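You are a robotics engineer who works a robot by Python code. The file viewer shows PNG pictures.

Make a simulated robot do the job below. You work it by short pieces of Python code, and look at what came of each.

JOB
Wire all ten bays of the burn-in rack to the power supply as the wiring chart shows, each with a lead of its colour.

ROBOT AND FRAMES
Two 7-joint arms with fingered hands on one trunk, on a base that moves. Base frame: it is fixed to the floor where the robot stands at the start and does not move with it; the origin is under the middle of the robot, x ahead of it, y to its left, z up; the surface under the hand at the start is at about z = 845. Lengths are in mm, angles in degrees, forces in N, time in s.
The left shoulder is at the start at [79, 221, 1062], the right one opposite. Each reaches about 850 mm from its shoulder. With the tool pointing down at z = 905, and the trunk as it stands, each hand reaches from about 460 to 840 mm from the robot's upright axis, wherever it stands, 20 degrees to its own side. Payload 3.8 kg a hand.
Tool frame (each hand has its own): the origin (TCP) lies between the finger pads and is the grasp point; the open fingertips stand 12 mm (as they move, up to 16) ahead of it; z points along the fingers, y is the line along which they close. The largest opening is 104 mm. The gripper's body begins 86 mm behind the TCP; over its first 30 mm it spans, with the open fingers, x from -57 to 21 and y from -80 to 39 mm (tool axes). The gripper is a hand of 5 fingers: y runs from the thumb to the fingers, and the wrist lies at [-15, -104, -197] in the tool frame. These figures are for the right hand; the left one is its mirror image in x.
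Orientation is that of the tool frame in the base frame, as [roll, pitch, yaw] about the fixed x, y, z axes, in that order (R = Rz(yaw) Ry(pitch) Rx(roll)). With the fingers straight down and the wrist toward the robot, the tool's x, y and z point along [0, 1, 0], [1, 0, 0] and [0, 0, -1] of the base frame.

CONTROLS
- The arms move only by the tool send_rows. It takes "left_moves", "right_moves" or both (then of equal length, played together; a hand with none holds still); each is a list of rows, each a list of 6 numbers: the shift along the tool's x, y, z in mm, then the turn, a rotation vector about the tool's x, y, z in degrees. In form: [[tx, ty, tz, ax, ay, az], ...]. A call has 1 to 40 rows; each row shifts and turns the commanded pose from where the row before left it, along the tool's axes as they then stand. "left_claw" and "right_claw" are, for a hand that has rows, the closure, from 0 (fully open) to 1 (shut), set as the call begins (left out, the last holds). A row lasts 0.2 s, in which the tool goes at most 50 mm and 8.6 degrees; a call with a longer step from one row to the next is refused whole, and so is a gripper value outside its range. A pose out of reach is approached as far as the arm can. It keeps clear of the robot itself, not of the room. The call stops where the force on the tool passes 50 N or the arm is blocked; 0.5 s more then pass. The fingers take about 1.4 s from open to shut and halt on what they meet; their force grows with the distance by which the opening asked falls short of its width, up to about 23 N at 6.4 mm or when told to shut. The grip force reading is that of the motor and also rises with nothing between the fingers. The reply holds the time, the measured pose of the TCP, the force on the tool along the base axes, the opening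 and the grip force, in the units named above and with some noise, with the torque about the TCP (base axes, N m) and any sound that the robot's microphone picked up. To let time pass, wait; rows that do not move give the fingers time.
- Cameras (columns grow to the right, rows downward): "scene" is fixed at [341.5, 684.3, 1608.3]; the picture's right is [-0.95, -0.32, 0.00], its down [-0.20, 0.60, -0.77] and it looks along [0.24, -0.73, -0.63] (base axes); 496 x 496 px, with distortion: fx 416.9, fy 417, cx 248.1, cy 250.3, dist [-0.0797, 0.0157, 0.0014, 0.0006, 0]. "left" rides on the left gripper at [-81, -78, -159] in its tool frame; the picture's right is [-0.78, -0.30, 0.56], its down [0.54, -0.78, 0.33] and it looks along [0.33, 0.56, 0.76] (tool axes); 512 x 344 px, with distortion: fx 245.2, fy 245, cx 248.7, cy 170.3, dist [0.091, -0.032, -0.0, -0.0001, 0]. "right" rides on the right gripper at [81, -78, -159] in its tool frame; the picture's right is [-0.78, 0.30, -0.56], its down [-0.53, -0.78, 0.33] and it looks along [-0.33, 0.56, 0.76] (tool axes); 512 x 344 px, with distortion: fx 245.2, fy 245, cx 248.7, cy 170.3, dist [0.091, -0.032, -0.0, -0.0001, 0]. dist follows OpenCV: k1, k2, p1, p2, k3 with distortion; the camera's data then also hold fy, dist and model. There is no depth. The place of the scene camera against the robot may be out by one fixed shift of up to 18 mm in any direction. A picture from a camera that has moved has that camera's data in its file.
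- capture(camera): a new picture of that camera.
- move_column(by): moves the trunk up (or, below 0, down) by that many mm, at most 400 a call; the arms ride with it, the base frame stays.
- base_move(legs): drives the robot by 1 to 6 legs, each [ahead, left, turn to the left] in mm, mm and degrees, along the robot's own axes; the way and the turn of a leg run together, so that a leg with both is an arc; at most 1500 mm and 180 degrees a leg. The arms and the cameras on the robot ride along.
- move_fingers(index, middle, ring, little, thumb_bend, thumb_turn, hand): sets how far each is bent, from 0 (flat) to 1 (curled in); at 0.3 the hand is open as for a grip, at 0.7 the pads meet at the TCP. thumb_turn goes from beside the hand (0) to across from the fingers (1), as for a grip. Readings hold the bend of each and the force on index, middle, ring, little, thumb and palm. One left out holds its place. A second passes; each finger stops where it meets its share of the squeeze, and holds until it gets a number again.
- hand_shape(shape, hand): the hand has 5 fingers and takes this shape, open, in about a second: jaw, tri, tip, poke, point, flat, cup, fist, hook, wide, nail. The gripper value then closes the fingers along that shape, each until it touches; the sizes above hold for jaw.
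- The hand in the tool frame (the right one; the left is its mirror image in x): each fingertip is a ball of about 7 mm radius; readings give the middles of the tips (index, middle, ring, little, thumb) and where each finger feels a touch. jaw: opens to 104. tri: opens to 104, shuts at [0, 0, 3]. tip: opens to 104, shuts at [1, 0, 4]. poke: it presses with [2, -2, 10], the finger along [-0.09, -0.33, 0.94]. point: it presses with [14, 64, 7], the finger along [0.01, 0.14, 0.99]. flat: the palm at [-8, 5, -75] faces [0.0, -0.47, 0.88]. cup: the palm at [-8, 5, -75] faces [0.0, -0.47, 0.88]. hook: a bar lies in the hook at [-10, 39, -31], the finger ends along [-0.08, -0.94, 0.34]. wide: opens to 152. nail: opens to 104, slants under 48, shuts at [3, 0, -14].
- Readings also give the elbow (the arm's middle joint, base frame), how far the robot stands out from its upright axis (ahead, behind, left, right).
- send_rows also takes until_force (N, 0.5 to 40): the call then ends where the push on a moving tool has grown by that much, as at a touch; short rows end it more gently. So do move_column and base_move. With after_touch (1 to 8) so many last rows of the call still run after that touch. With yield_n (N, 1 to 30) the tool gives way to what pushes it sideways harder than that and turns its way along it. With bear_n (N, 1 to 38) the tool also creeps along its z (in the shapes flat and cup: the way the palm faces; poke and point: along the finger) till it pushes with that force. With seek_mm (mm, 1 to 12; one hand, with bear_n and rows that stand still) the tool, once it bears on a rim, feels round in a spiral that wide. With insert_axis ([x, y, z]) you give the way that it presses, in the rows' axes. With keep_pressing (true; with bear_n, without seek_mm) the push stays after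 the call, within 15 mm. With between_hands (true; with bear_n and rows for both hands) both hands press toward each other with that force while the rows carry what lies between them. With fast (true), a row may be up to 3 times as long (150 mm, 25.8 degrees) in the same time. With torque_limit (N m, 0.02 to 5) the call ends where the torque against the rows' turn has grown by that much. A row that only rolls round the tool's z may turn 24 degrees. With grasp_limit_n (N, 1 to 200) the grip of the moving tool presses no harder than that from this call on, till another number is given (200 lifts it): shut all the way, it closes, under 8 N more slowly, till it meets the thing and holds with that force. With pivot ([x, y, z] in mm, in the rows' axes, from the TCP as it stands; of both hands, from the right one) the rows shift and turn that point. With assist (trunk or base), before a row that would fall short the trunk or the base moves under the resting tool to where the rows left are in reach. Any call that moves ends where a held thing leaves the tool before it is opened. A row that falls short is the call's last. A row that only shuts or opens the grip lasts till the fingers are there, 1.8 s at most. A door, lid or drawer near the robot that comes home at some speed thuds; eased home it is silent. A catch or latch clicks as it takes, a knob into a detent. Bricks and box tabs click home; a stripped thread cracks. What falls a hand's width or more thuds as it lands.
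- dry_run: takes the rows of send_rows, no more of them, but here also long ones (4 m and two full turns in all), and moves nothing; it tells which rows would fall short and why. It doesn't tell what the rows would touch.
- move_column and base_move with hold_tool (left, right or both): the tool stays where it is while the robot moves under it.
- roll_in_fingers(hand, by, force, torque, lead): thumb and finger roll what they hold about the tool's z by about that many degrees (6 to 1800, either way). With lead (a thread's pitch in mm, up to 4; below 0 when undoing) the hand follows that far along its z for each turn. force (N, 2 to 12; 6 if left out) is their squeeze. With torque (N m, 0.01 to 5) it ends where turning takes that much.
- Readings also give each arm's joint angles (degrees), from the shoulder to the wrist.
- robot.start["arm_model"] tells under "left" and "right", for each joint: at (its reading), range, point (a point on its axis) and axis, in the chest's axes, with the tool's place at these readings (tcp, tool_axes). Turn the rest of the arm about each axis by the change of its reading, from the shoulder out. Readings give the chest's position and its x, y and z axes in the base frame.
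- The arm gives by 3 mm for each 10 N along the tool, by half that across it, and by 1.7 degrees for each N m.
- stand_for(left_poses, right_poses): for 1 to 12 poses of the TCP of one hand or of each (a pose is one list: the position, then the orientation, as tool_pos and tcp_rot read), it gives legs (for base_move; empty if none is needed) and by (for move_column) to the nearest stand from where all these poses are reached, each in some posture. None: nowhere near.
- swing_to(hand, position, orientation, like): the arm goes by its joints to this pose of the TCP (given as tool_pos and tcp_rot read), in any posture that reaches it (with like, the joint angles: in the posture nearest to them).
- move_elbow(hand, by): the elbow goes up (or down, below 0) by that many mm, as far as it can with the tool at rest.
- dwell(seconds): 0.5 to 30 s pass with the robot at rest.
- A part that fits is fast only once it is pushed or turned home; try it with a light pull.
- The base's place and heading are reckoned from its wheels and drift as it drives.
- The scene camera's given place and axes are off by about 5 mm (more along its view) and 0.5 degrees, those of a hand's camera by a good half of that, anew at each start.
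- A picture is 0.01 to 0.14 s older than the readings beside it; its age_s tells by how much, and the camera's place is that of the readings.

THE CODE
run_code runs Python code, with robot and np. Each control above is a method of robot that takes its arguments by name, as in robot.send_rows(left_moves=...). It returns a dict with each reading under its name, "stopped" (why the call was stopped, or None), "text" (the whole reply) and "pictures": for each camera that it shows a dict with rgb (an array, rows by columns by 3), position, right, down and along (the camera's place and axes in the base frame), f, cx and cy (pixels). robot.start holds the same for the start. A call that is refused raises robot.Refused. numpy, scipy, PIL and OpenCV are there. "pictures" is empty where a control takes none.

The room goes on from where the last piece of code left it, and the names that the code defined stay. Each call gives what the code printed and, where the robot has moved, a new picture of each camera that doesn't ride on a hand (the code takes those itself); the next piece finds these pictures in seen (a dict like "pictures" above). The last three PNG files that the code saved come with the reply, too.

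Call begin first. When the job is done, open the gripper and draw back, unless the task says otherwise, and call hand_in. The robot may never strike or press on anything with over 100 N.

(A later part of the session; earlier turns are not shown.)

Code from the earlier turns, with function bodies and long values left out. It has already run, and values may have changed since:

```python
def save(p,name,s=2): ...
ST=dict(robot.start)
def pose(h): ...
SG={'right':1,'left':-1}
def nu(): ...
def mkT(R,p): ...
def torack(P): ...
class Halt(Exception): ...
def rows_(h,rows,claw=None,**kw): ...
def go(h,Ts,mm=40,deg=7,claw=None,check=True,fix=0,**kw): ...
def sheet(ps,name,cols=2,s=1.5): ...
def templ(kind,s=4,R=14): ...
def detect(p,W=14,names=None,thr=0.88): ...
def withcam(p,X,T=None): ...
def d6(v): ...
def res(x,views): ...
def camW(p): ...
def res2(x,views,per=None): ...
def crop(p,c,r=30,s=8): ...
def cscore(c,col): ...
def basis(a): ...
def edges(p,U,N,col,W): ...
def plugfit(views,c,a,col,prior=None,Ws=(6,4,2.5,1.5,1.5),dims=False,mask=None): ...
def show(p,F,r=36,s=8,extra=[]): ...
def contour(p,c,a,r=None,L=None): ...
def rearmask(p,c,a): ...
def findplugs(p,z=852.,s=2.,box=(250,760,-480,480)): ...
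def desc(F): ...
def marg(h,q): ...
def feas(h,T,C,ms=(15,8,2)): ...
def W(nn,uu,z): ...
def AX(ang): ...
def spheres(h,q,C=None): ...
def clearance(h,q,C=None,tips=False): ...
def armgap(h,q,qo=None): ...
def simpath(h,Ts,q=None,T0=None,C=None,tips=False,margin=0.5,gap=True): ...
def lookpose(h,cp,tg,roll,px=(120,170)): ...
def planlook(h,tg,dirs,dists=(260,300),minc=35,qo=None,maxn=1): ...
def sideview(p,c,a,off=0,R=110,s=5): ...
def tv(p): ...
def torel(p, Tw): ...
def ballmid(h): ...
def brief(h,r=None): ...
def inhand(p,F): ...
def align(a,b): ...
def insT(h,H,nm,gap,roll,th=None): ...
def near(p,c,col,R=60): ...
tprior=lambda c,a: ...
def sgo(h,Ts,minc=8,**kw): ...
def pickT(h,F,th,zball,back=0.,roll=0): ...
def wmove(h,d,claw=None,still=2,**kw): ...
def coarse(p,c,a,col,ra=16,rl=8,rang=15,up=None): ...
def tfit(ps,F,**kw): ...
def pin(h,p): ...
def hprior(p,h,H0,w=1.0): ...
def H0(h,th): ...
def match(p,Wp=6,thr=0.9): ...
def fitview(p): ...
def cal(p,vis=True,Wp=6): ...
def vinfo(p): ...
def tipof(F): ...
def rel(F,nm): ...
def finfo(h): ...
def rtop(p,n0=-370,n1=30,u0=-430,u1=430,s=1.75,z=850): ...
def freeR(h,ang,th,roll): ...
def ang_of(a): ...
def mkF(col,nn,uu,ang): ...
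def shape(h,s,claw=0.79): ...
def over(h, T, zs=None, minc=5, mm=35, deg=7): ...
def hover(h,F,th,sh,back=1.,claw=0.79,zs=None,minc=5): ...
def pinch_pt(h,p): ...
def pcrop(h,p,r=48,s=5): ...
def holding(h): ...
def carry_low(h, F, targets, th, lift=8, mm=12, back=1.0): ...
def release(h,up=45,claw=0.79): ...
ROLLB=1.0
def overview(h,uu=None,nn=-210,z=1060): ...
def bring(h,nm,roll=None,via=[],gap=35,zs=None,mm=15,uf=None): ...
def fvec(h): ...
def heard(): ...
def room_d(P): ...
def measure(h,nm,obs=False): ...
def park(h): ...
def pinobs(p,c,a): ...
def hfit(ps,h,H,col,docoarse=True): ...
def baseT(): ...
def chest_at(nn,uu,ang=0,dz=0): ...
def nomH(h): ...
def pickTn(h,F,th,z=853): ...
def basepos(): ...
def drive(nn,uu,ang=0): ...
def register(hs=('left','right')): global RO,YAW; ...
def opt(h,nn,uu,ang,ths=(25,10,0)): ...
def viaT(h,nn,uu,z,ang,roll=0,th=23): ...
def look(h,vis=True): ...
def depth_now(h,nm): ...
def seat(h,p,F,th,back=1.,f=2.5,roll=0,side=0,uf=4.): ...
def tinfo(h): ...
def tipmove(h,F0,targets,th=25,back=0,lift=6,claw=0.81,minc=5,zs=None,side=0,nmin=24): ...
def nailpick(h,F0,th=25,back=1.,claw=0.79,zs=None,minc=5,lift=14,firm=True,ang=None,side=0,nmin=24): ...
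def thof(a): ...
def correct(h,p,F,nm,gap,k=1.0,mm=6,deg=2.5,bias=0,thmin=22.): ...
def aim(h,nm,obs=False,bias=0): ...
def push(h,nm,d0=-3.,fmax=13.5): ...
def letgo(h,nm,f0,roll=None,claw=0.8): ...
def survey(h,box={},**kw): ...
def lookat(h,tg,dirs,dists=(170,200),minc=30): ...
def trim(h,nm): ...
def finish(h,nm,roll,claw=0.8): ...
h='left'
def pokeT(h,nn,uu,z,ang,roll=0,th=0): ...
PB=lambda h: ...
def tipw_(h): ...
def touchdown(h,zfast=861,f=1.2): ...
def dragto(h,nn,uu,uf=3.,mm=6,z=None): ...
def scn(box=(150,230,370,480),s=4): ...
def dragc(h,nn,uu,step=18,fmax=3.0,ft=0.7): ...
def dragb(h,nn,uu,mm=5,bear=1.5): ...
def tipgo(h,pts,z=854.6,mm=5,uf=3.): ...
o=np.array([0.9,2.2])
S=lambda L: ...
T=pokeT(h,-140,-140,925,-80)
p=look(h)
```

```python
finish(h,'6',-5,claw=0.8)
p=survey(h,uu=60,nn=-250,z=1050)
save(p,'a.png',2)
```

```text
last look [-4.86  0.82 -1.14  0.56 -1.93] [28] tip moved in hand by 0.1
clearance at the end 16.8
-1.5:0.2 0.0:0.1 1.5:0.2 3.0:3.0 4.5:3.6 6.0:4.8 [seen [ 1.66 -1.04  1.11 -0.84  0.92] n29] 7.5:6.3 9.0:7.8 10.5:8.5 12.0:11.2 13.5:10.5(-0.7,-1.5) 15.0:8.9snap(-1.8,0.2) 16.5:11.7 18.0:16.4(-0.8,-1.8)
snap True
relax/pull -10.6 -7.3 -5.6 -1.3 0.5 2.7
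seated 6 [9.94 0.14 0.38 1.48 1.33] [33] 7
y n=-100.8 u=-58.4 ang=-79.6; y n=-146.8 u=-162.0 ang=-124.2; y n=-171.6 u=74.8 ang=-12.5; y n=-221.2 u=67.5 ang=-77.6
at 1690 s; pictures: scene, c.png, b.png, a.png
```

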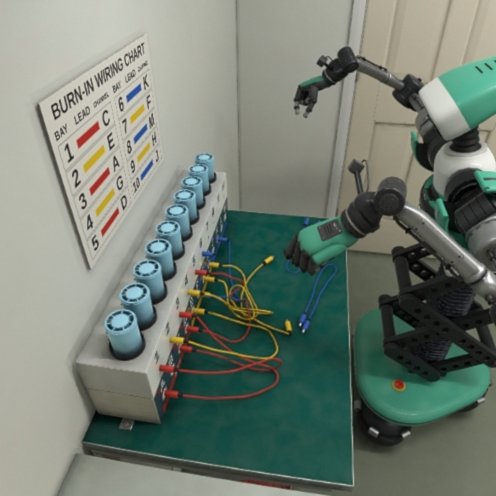

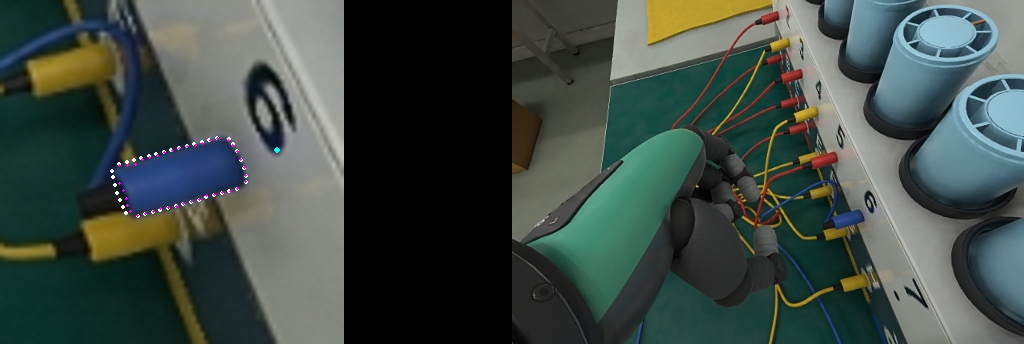

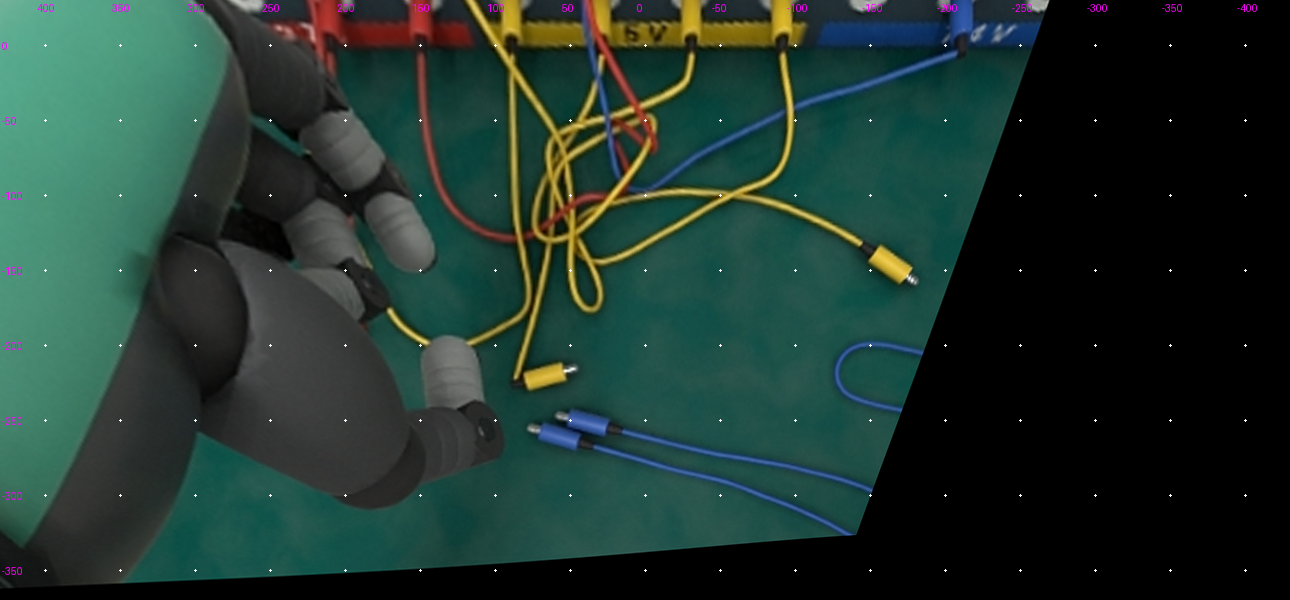

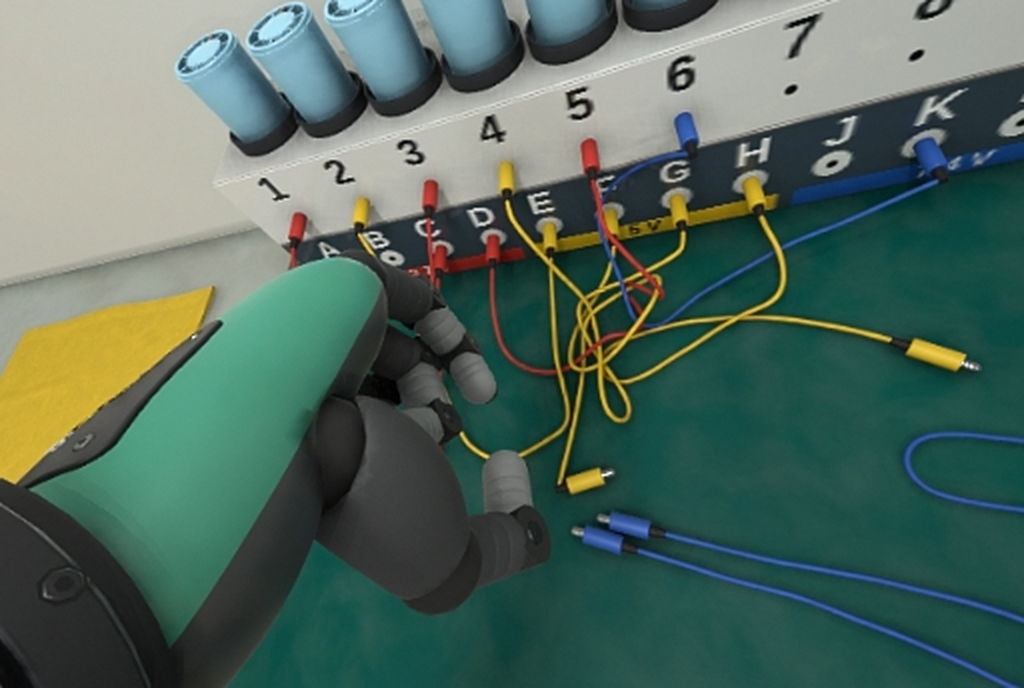

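```python
print(opt(h,-221,67,-77),opt(h,-147,-162,-124))
tipmove(h,mkF('y',-221.2,67.5,-77.6),[(-222,15,-80),(-213,-35,-72)],th=20,back=0,claw=0.825,zs=960)
import shutil; shutil.copy('a.png','c.png')
tipmove(h,mkF('y',-146.8,-162,-124),[(-135,-195,-95),(-118,-232,-70)],th=20,back=0.5,claw=0.815,zs=950)
p=survey(h,uu=-20,nn=-260,z=1060)
```

```text
[15, 15, 15] [0, 0, 2]
hover y n=-220.4 u=66.5 z=852.2 ang=-75.5 el=0.4 [40] sc 59 5 [ 0.73  0.38  0.48  0.08 -0.01 -0.12]
  tipz [855.4 855.7] Fz 3.26 ff [1.7, 0.0, 0.1, 0.0, 4.0] w 18.9
  tipz [853.1 853.3] Fz 5.08 ff [3.8, 0.0, 0.1, 0.0, 8.3] w 4.3
held at end True [3.7, 0.1, 0.1, 0.0, 3.6, 0.0]
Traceback (most recent call last):
  File "code73", line 17, in tipmove
    p,F=hover(h,F0,th,'tip',back,claw,zs=zs,minc=minc); i0=show(p,F,48,5)
        ~~~~~^^^^^^^^^^^^^^^^^^^^^^^^^^^^^^^^^^^^^^^^^
  File "code48", line 19, in hover
    over(h,T,zs,minc); p=look(h); F2=tfit([p],F)
    ~~~~^^^^^^^^^^^^^
  File "code48", line 15, in over
    return sgo(h,L,minc=minc,mm=mm,deg=deg)
  File "code28", line 11, in sgo
    if q is None or c<minc: raise Halt('plan: %s clearance %.0f'%(q,c))
                            ^^^^^^^^^^^^^^^^^^^^^^^^^^^^^^^^^^^^^^^^^^^
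Halt: plan: None clearance 106
at 1713 s; pictures: scene, a.png, c.png
```

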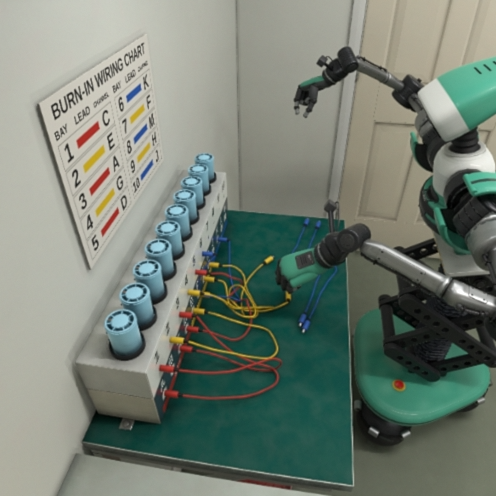

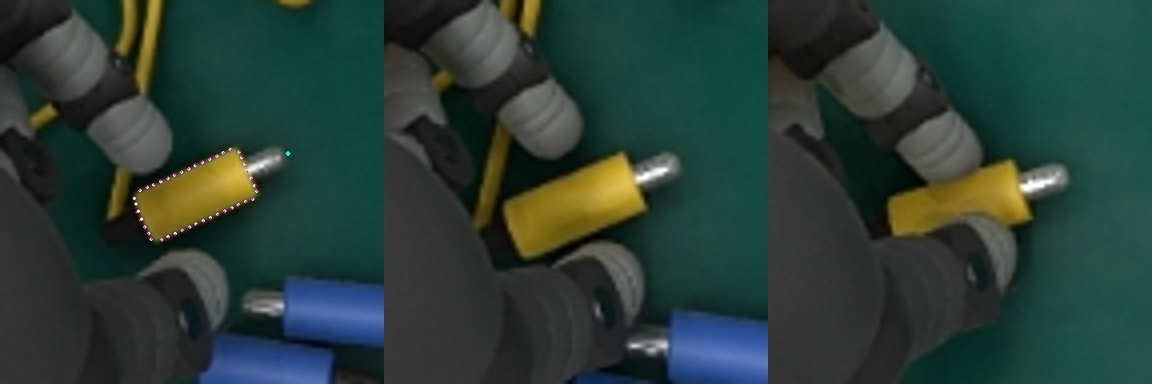

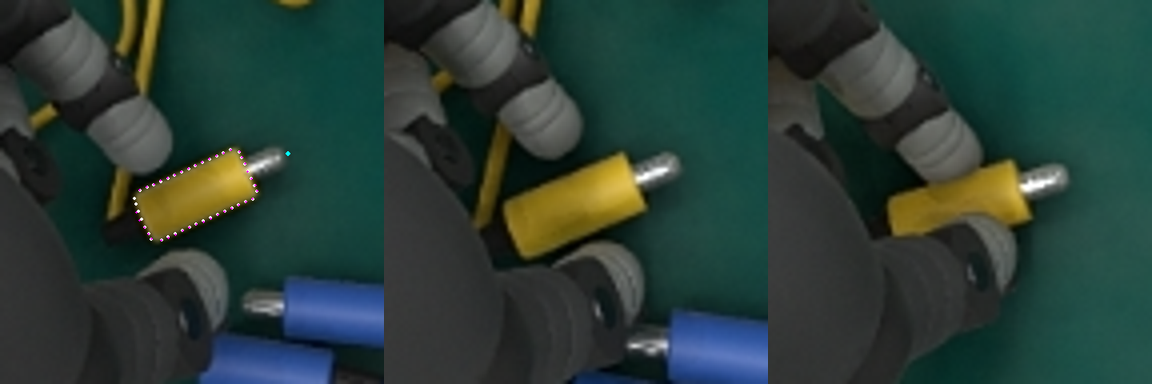

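```python
def tipmove(h,F0,targets,th=25,back=0,lift=6,claw=0.81,minc=5,zs=None,side=0,nmin=24,ang=None):
    F1=dict(F0)
    if ang is not None: F1['a']=AX(ang)
    shape(h,'tip',claw)
    T=pickT(h,F1,th,884,back); lat=np.cross([0,0,1],F1['a']); T[:3,3]+=lat*SG[h]*12
    over(h,T,zs,minc); p=look(h); F=tfit([p],F0)
    print('hover',desc(F),F['n'],'sc %.0f'%F['sc'],len(p['det']),p.get('dx')); i0=show(p,F,48,5)
    if F['n'][0]<nmin: sheet([i0,p],'a.png',3,1); raise Halt('poor fit')
    if ang is not None: F=dict(F); F['a']=AX(ang)
    seat(h,p,F,th,back=back,f=2.0,roll=ROLLB*SG[h],side=side); p0=look(h,False)
    rows_(h,[[0]*6]*3,claw=1.0,grasp_limit_n=6); tinfo(h); p1=look(h,False)
    if not holding(h): sheet([i0,pcrop(h,p0),pcrop(h,p1)],'a.png',3,1); raise Halt('no hold')
    carry_low(h,F,targets,th,lift=lift); p2=look(h,False); release(h,claw=claw)
    sheet([i0,pcrop(h,p0),pcrop(h,p2)],'a.png',3,0.8)
for a in (-115,-108,-100): print(a,opt(h,-147,-162,a,ths=(20,10,0)))
tipmove(h,mkF('y',-146.8,-162,-124),[(-135,-195,-85),(-118,-232,-60)],th=15,back=0.5,claw=0.81,zs=940,ang=-106)
p=survey(h,uu=-20,nn=-260,z=1060)
```

```text
-115 [2, 8, 15]
-108 [15, 15, 15]
-100 [15, 15, 15]
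hover y n=-146.8 u=-161.4 z=851.9 ang=-125.1 el=-0.1 [37] sc 61 9 [ 0.93  0.42 -0.21  0.08 -0.02 -0.06]
  tipz [853.  854.9] Fz 2.69 ff [0.7, 0.0, 0.0, 0.1, 1.8] w 21.9
  tipz [855.  855.1] Fz 4.17 ff [5.5, 0.1, 0.1, 0.1, 7.5] w 5.9
held at end True [3.2, 0.1, 0.0, 0.0, 3.5, 0.1]
y n=-35.5 u=-3.4 ang=-55.1; y n=-76.3 u=12.1 ang=155.0; y n=-116.1 u=-232.2 ang=-75.7; y n=-172.0 u=25.0 ang=-97.5; y n=-212.3 u=-33.4 ang=-85.2
at 1742 s; pictures: scene, a.png, b.png
```

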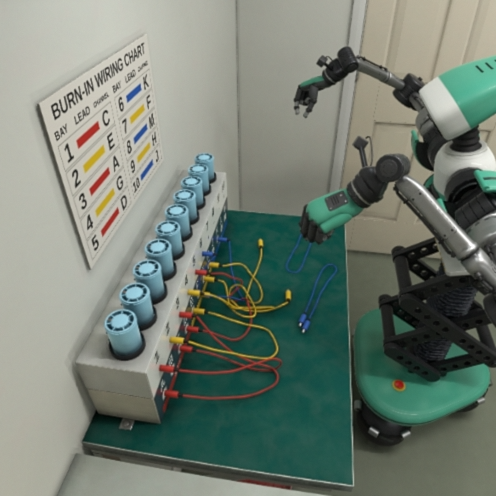

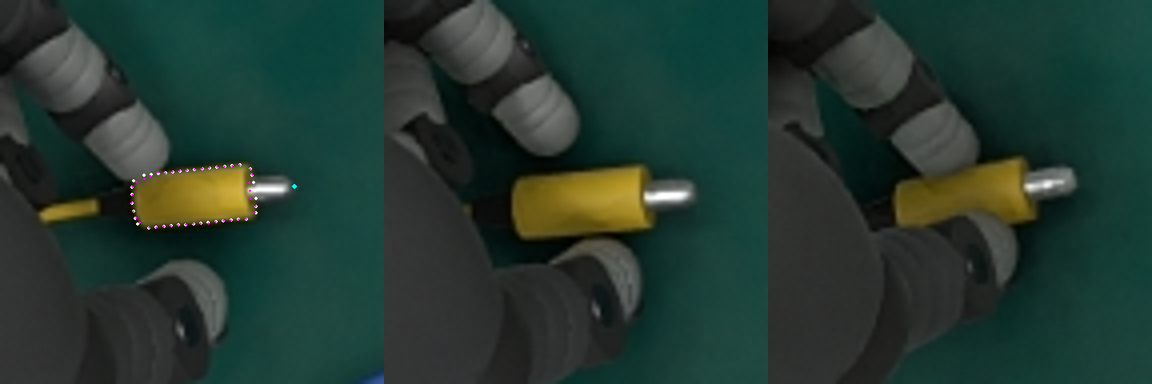

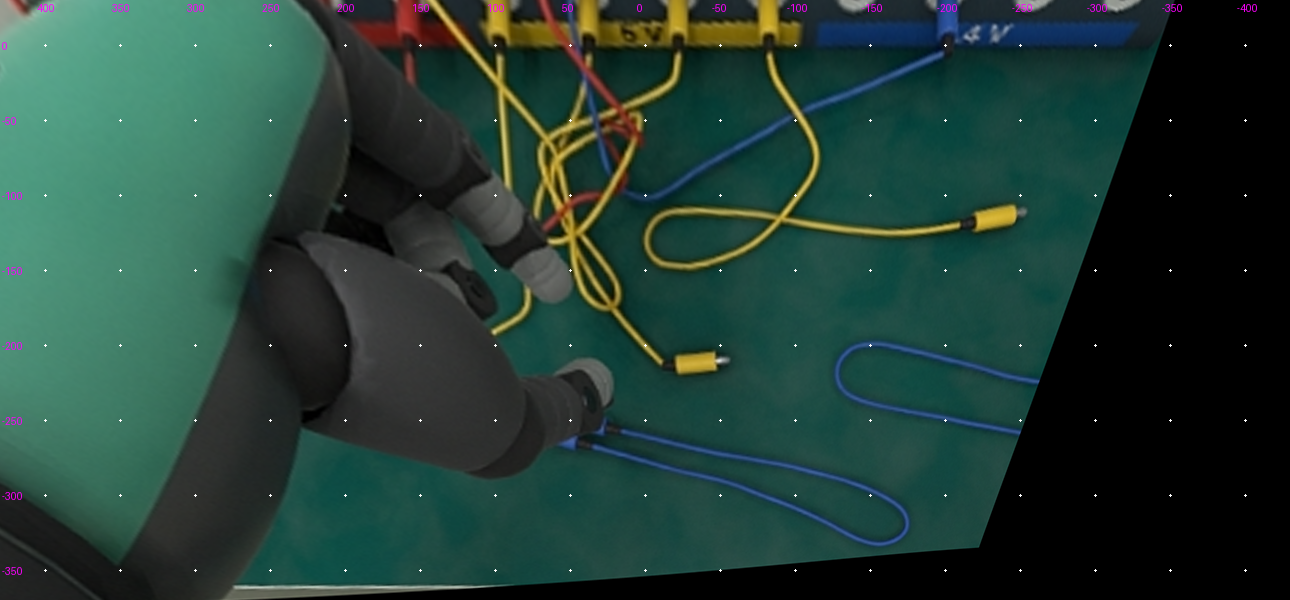

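```python
for a in (-77,-85,-95,-102,78,60): print(a,opt(h,-259,60,a,ths=(24,10,0)),opt(h,-315,50,a,ths=(24,10,0)))
shape(h,'tip',0.83)
F1=mkF('b',-259,63,-82); T=pickT(h,F1,10,900,0); T[:3,3]+=nu()[1]*25
over(h,T,zs=980); p=look(h); print(len(p['det']),p.get('dx'))
rtop(p,-340,-170,-60,140,s=4.5).save('b.png')
Fa=tfit([p],mkF('b',-251,38,78)); Fb=tfit([p],mkF('b',-260,58,78)); print(desc(Fa),Fa['n'],desc(Fb),Fb['n'])
```

```text
-77 [15, 15, 15] [15, 8, 2]
-85 [2, 15, 15] [2, 8, 8]
-95 [0, 0, 8] [0, 0, 8]
-102 [0, 0, 0] [0, 0, 0]
78 [2, 8, 8] [2, 2, 2]
60 [8, 8, 8] [2, 2, 2]
6 [ 2.14  0.71  0.15  0.11  0.03 -0.06]
b n=-252.1 u=38.2 z=851.9 ang=76.9 el=0.3 [36] b n=-261.0 u=56.8 z=851.9 ang=73.9 el=0.4 [31]
at 1745 s; pictures: scene, b.png
```

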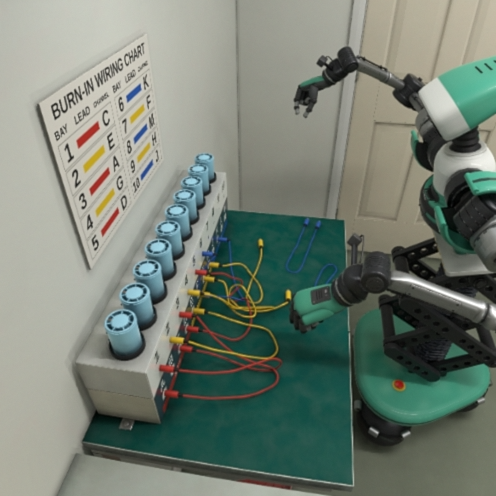

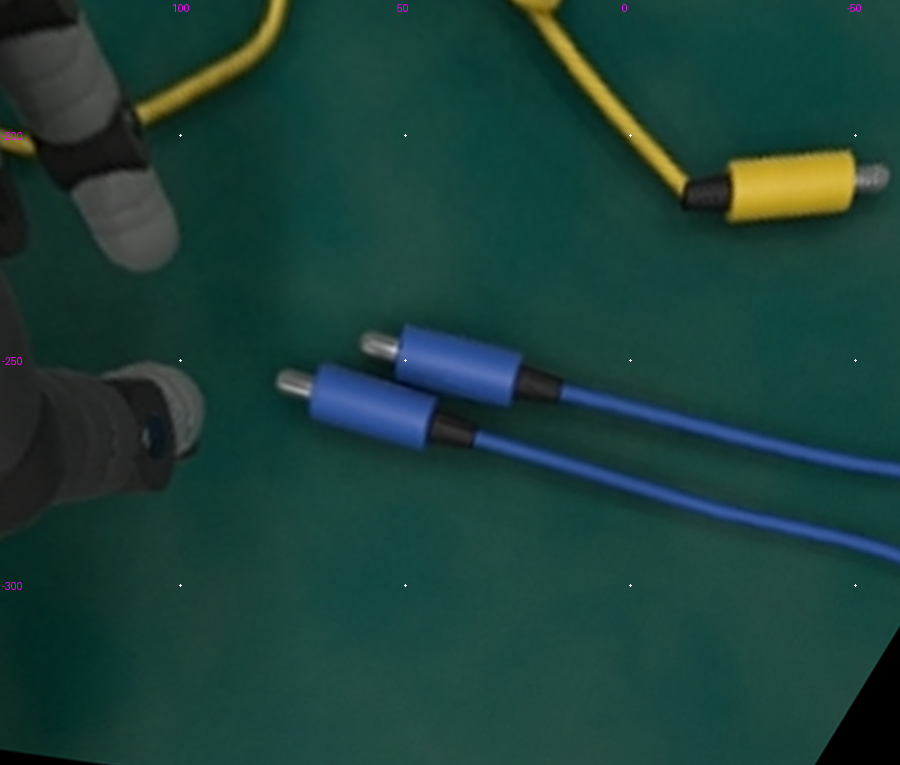

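```python
T=pose(h); T[2,3]=1000; sgo(h,T)
p=overview(h,uu=-60,nn=-250,z=1060)
drive(-722,-238)
ps=register(('left',)); print(basepos())
for a in (-82,-95,-106,77,95,60): print(a,opt(h,-259,60,a,ths=(24,10,0)),opt(h,-315,50,a,ths=(24,10,0)))
```

```text
drive [[-4.2, -0.0, 0.3], [0.0, 117.1, 0.0]] None [] [-721.1 -238.7    0.1]
register [18] [ 0.91 -3.14  0.11] med res 0.14
register [18] [ 0.04  0.   -0.01] med res 0.14
register [18] [-0.01 -0.    0.  ] med res 0.14
(np.float64(-721.934333526158), np.float64(-234.55775495904433), np.float64(0.013960902984421413))
-82 [8, 8, 8] [2, 0, 0]
-95 [15, 8, 8] [8, 2, 0]
-106 [0, 8, 8] [0, 2, 2]
77 [8, 8, 8] [8, 8, 8]
95 [8, 8, 8] [8, 8, 15]
60 [8, 8, 8] [8, 8, 8]
at 1750 s; pictures: scene
```

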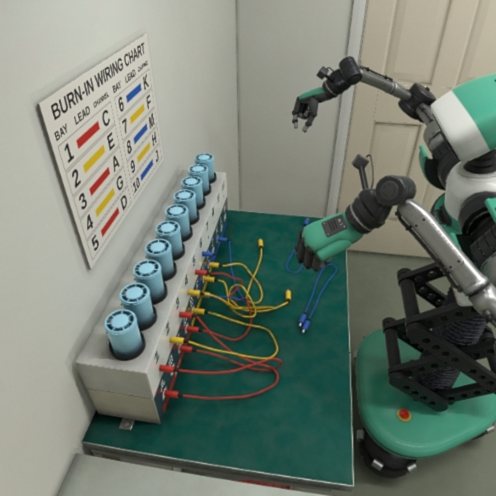

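```python
shape(h,'tip',0.80)
F1=mkF('b',-259,69,92); T=pickT(h,F1,15,886,0); T[:3,3]-=nu()[1]*8
over(h,T,zs=980); p=look(h); print(len(p['det']),p.get('dx'))
Fb=tfit([p],mkF('b',-261,56.8,74)); print(desc(Fb),Fb['n'])
ft=np.array(ST[h+'_fingertips']); print(ft[[0,4]], torack((tv(p)@np.r_[ft[4],1])[:3]))
off=tv(p)[:3,3]-p['T'][:3,3]; print(off)
R_=pose(h)[:3,:3]; bt=ft[4]
c=torack(Fb['c'])[0]
def thT(nn,uu,z): return mkT(R_,W(nn,uu,z)-np.r_[off[:2],0]-R_@bt)
r=go(h,[thT(c[0]+19,c[1]+13,872),thT(c[0]+19,c[1]+13,857)],mm=5,until_force=3.); print(r['stopped']); rows_(h,[[0]*6]*3); tinfo(h)
p1=look(h,False)
if not r['stopped']:
    r=go(h,[thT(c[0]+2,c[1]+13,857),thT(c[0]-3,c[1]+7,857),thT(c[0]-12,c[1]+4,857)],mm=4,until_force=3.); print(r['stopped'])
p2=look(h,False)
wmove(h,[0,0,35],N=3,still=0); p3=look(h)
sheet([pcrop(h,p1),pcrop(h,p2),pcrop(h,p3)],'a.png',3,0.8); rtop(p3,-340,-170,-60,140,s=4).save('b.png')
```

```text
0 None
b n=-261.1 u=55.3 z=851.9 ang=73.5 el=-0.1 [22]
[[  0.3  18.1   4. ]
 [ -0.3 -17.8   3.1]] [[-240.15   62.72  885.42]]
[0. 0. 0.]
None
  tipz [857.  857.9] Fz 0.32 ff [0.0, 0.1, 0.1, 0.0, 0.0] w 21.9
None
at 1765 s; pictures: scene, a.png, b.png
```

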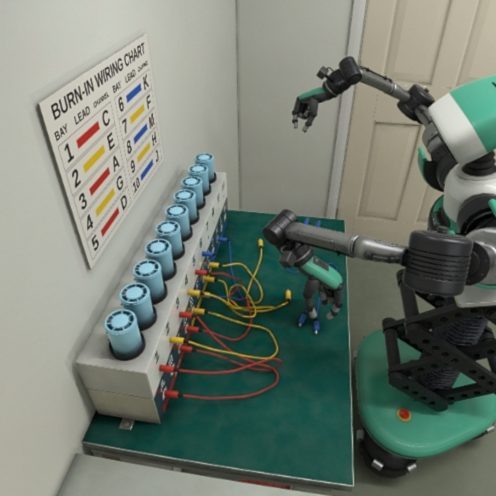

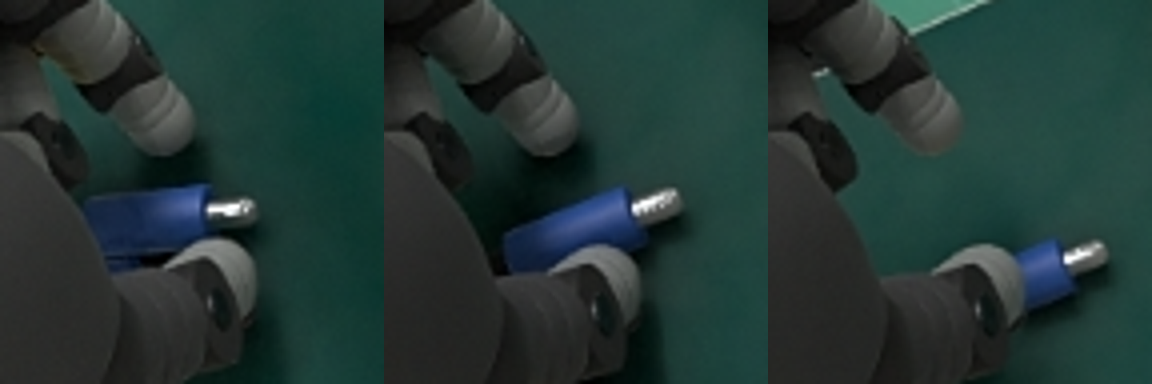

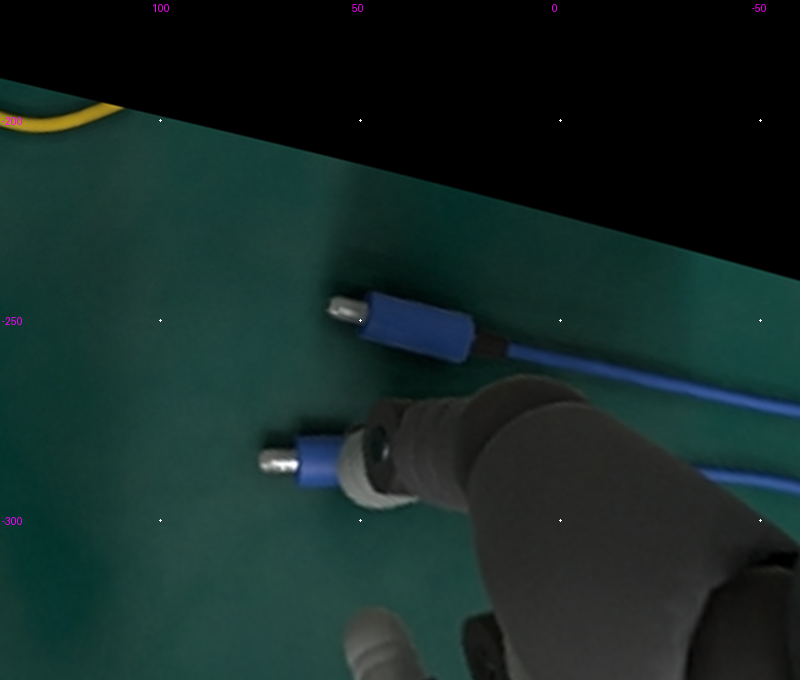

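```python
tipmove(h,mkF('b',-285,53,90),[(-318,45,82)],th=18,back=0.5,claw=0.815,zs=900)
```

```text
hover b n=-284.5 u=54.3 z=851.9 ang=90.4 el=-0.5 [40] sc 60 0 None
  tipz [854.4 854.7] Fz 1.88 ff [2.1, 0.0, 0.0, 0.0, 1.5] w 15.7
  tipz [853.4 853.4] Fz 3.74 ff [3.1, 0.0, 0.1, 0.0, 5.4] w 5.7
held at end True [2.8, 0.0, 0.0, 0.0, 2.9, 0.1]
at 1781 s; pictures: scene, a.png
```

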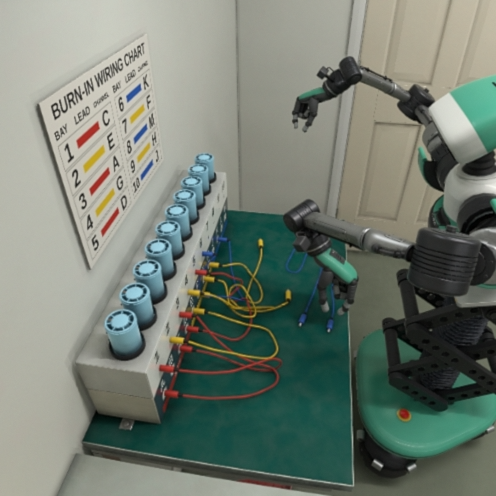

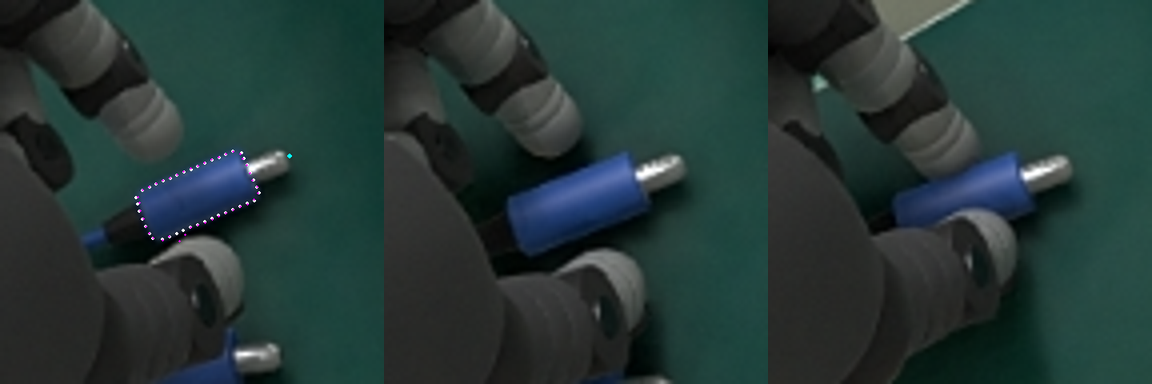

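```python
wmove(h,[0,0,20],N=1,still=0)
H=nailpick(h,mkF('b',-252,37,77),th=24,back=1.5,zs=915)
```

```text
hover b n=-251.3 u=37.4 z=851.8 ang=76.0 el=0.1 [41] sc 55 0 None
  tipz [851.7 853.3] Fz 2.87 ff [1.8, 0.1, 0.0, 0.0, 1.2] w 22.2
  tipz [852.8 854.4] Fz 2.58 ff [2.1, 0.1, 0.1, 0.0, 1.8] w 10.1
  tipz [866.4 866.2] Fz -0.03 ff [8.7, 0.0, 0.0, 0.0, 8.4] w 5.5
in hand [ -3.45  -2.27 -11.84] th 23.7 yaw -2.1 [33]
at 1799 s; pictures: scene, a.png
```

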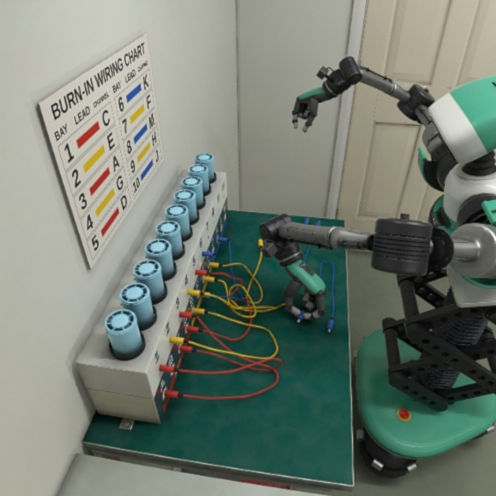

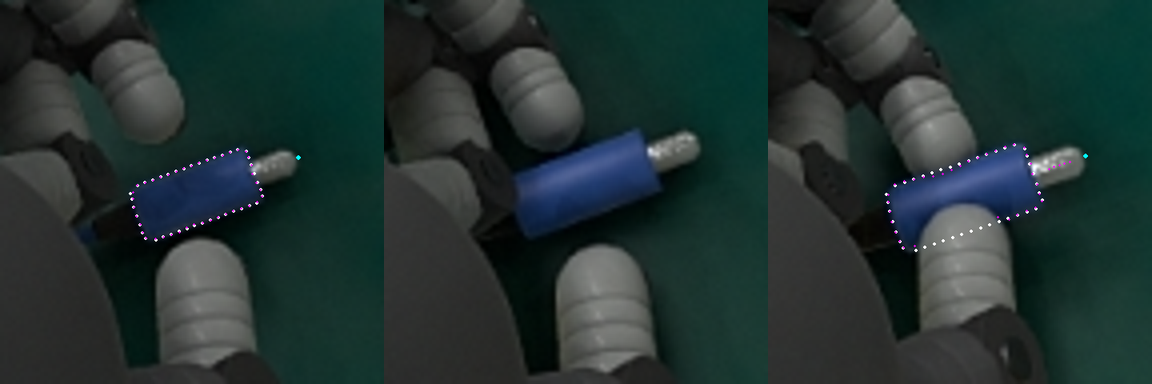

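```python
bring(h,'J',roll=0,via=[viaT(h,-215,-20,975,55),viaT(h,-160,-115,955,15),viaT(h,-100,-135,915,0)],zs=950,uf=3.0)
aim(h,'J')
save(look(h),'c.png',2)
```

```text
plan clearance 12.788177300738546 [ 119.28   -3.14 -128.41   47.68  -92.53   87.42  -33.15]
meas J [-33.43   1.36   2.24   0.8    1.8 ] [30] lm 8 [-1.6   1.33  0.89  0.1   0.1  -0.06] H [ -4.44  -2.64 -11.56] [-0.93 -0.02  0.37]
meas J [-12.71   0.31  -0.79   0.27  -0.54] [33] lm 6 [-1.74  1.16  1.07  0.12  0.06  0.01] H [ -4.33  -2.56 -11.34] [-0.92 -0.02  0.38]
pinch off axis [ 0.02 -0.12  0.23]
at 1825 s; pictures: scene, b.png, c.png
```

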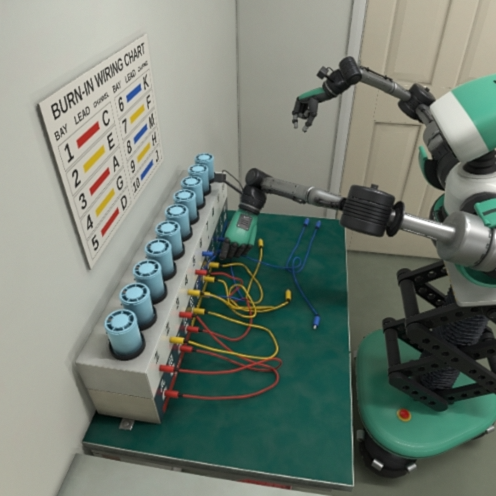

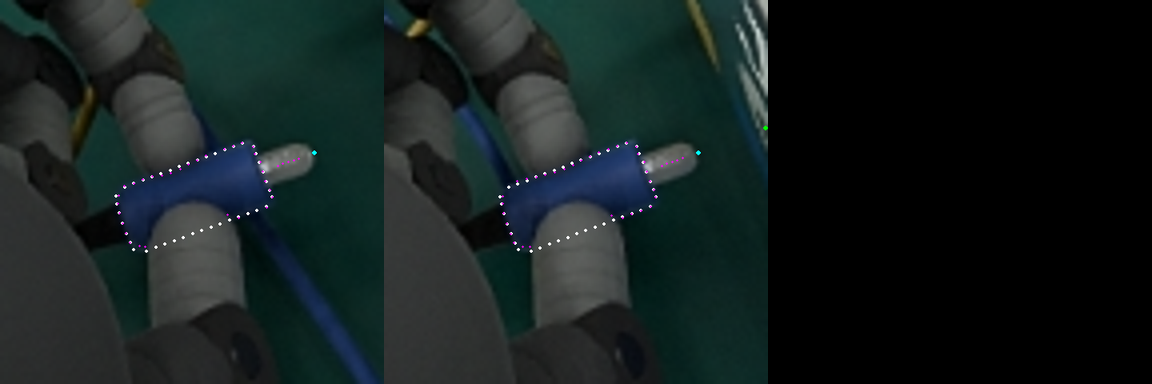

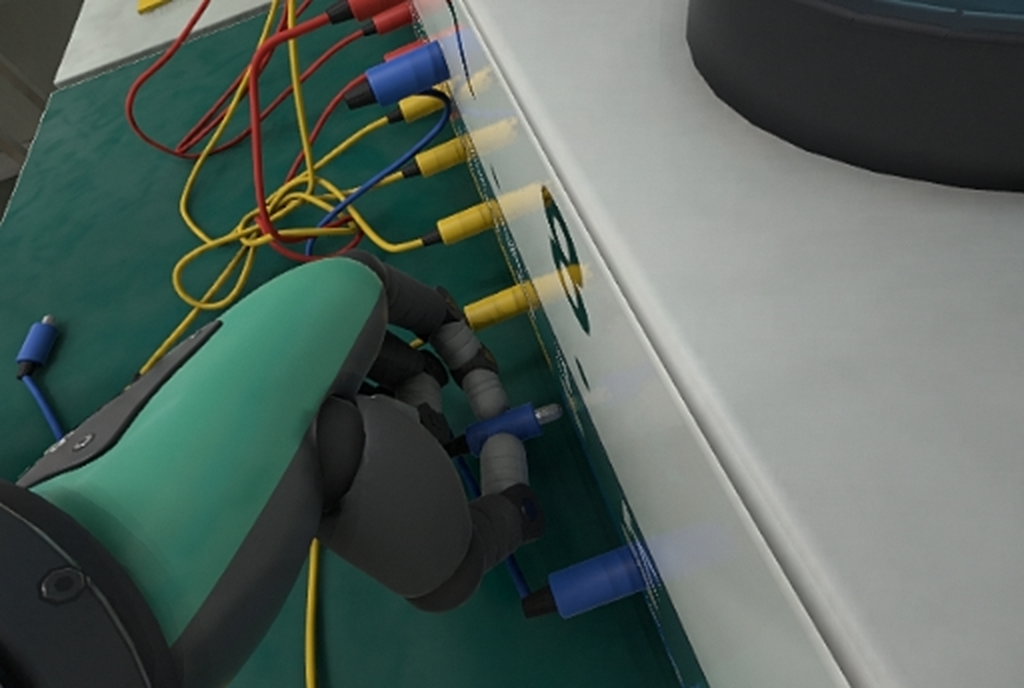

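```python
finish(h,'J',0,claw=0.83)
p=survey(h,uu=-20,nn=-260,z=1060)
```

```text
last look [-2.25  2.4  -1.19  3.82  0.7 ] [36] tip moved in hand by 1.8
clearance at the end 10.4
-1.5:0.1 0.0:-0.0 1.5:0.4 3.0:1.5 4.5:3.1 6.0:5.1 [seen [ 4.53  0.34 -0.52  0.92 -0.  ] n33] 7.5:5.8 9.0:7.5 10.5:10.2 12.0:7.7snap 13.5:8.7 15.0:10.6 16.5:13.8
snap True
relax/pull -10.4 -5.5 -2.0 -1.1 0.9
seated J [ 9.92 -0.52  0.95 -1.95  2.22] [32] 9
y n=-36.1 u=-2.0 ang=-56.7; y n=-76.0 u=12.5 ang=-24.4; y n=-116.1 u=-232.1 ang=-75.8; y n=-172.5 u=24.8 ang=-97.5; y n=-212.3 u=-33.3 ang=-85.8
at 1860 s; pictures: scene, c.png, b.png
```

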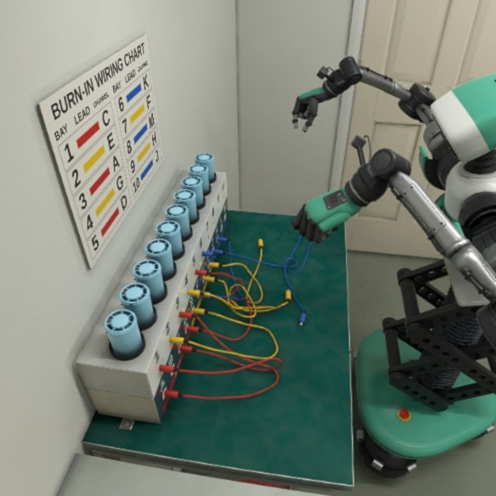

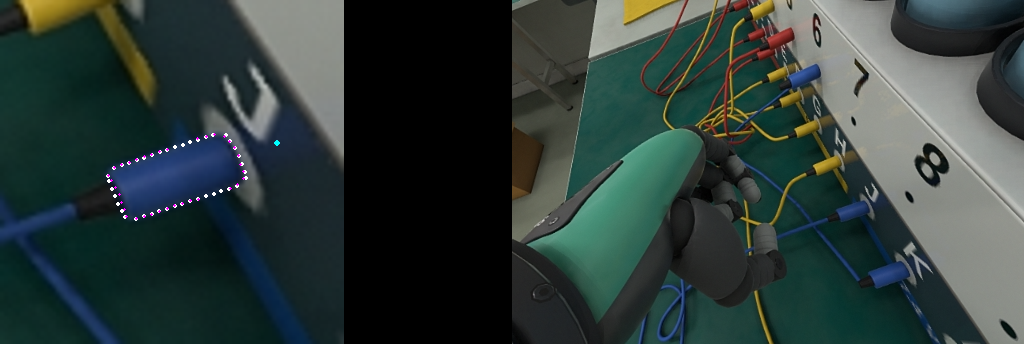

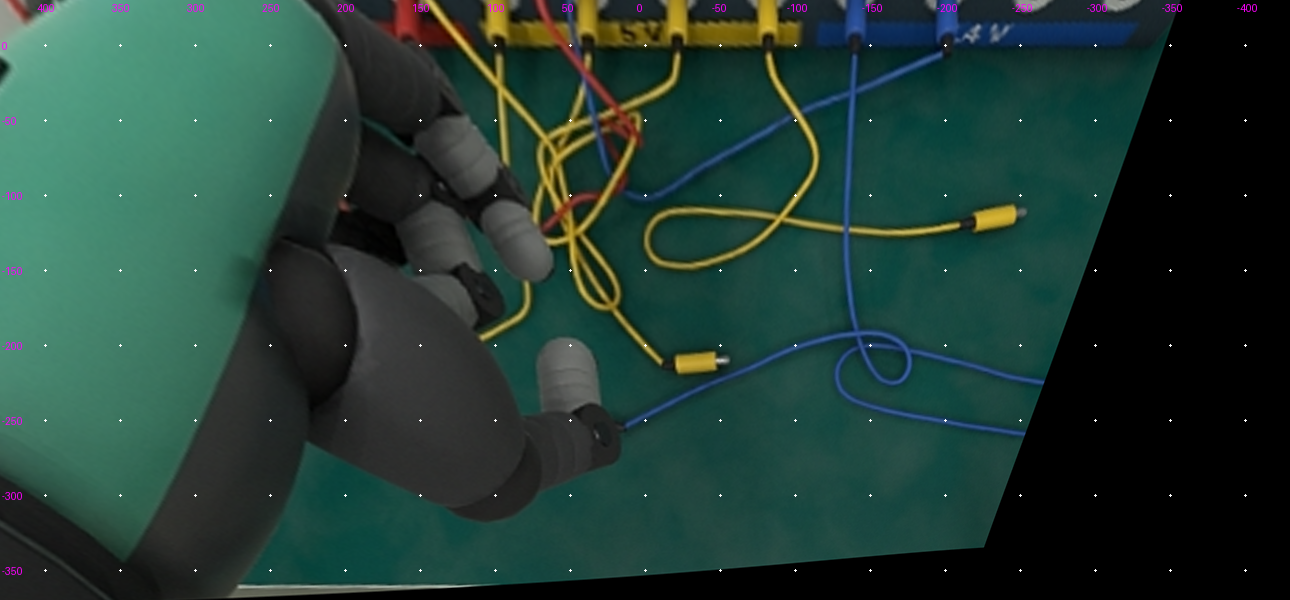

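```python
p=survey(h,uu=110,nn=-300,z=1040)
```

```text
r n=-77.0 u=199.3 ang=-178.2; r n=-145.9 u=192.7 ang=4.9; y n=-40.4 u=0.7 ang=-76.8; y n=-9.5 u=242.6 ang=-151.0; y n=-126.6 u=42.5 ang=-126.4; y n=-165.0 u=26.8 ang=37.0; y n=-212.5 u=-34.6 ang=-84.1; b n=-252.1 u=35.3 ang=80.5
at 1862 s; pictures: scene, b.png
```

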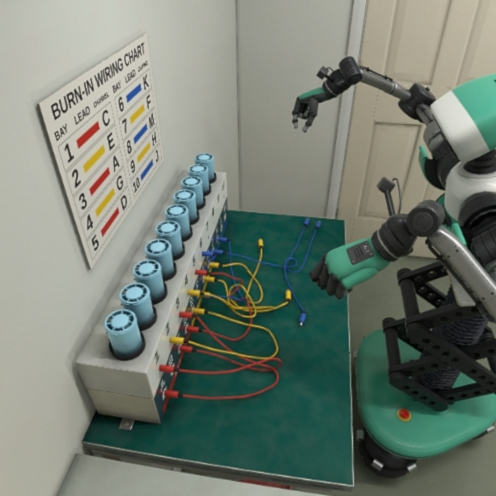

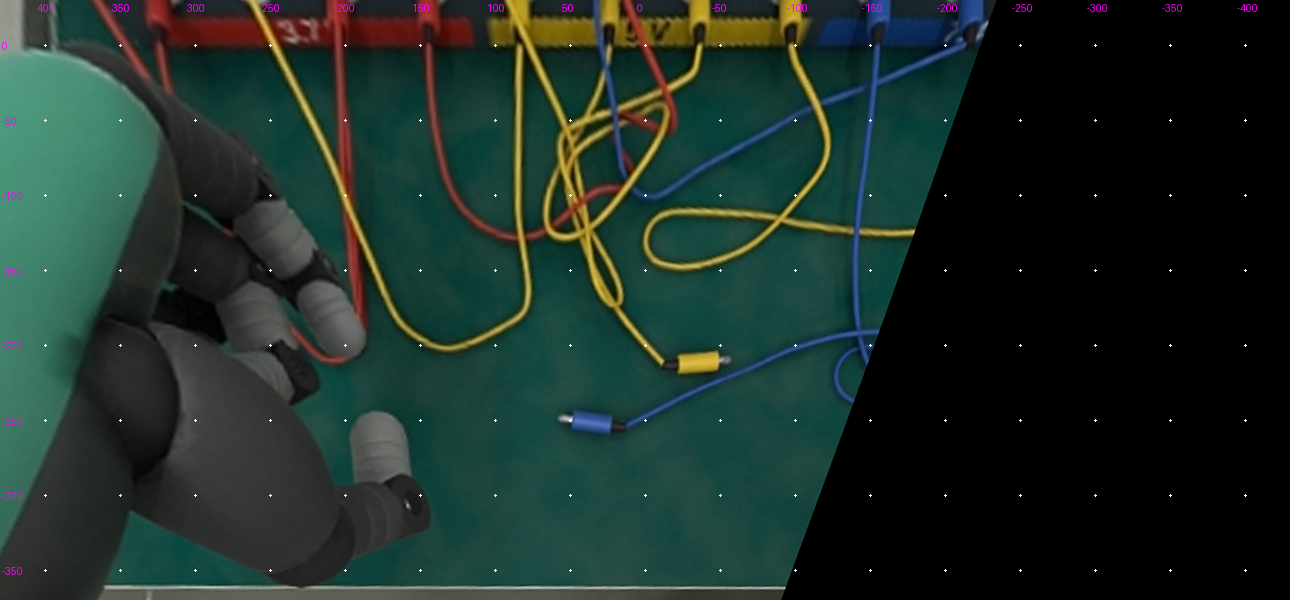

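```python
print([ (a,feas(h,pickTn(h,mkF('b',-308,-25,a),24),chest_at(-722,-358))) for a in (50,65,80,95)])
tipmove(h,mkF('b',-252,35.3,80.5),[(-285,15,80),(-312,-20,75)],th=18,back=0.5,claw=0.815,zs=950)
p=survey(h,uu=50,nn=-300,z=1040)
```

```text
[(50, 8), (65, 8), (80, 8), (95, 8)]
hover b n=-252.3 u=34.6 z=852.0 ang=82.2 el=-0.4 [41] sc 56 0 None
  tipz [851.9 854.3] Fz 3.82 ff [3.3, 0.0, 0.1, 0.0, 0.2] w 18.2
  tipz [852.8 854.6] Fz 4.13 ff [7.3, 0.0, 0.0, 0.1, 5.5] w 4.2
held at end True [3.6, 0.0, 0.0, 0.1, 3.7, 0.0]
y n=-26.2 u=-15.2 ang=-57.9; y n=-41.5 u=9.5 ang=-88.5; y n=-11.0 u=256.0 ang=-146.6; y n=-116.6 u=-229.4 ang=111.9; y n=-212.3 u=-34.1 ang=-83.3; b n=-311.0 u=-19.8 ang=73.6
at 1892 s; pictures: scene, a.png, b.png
```

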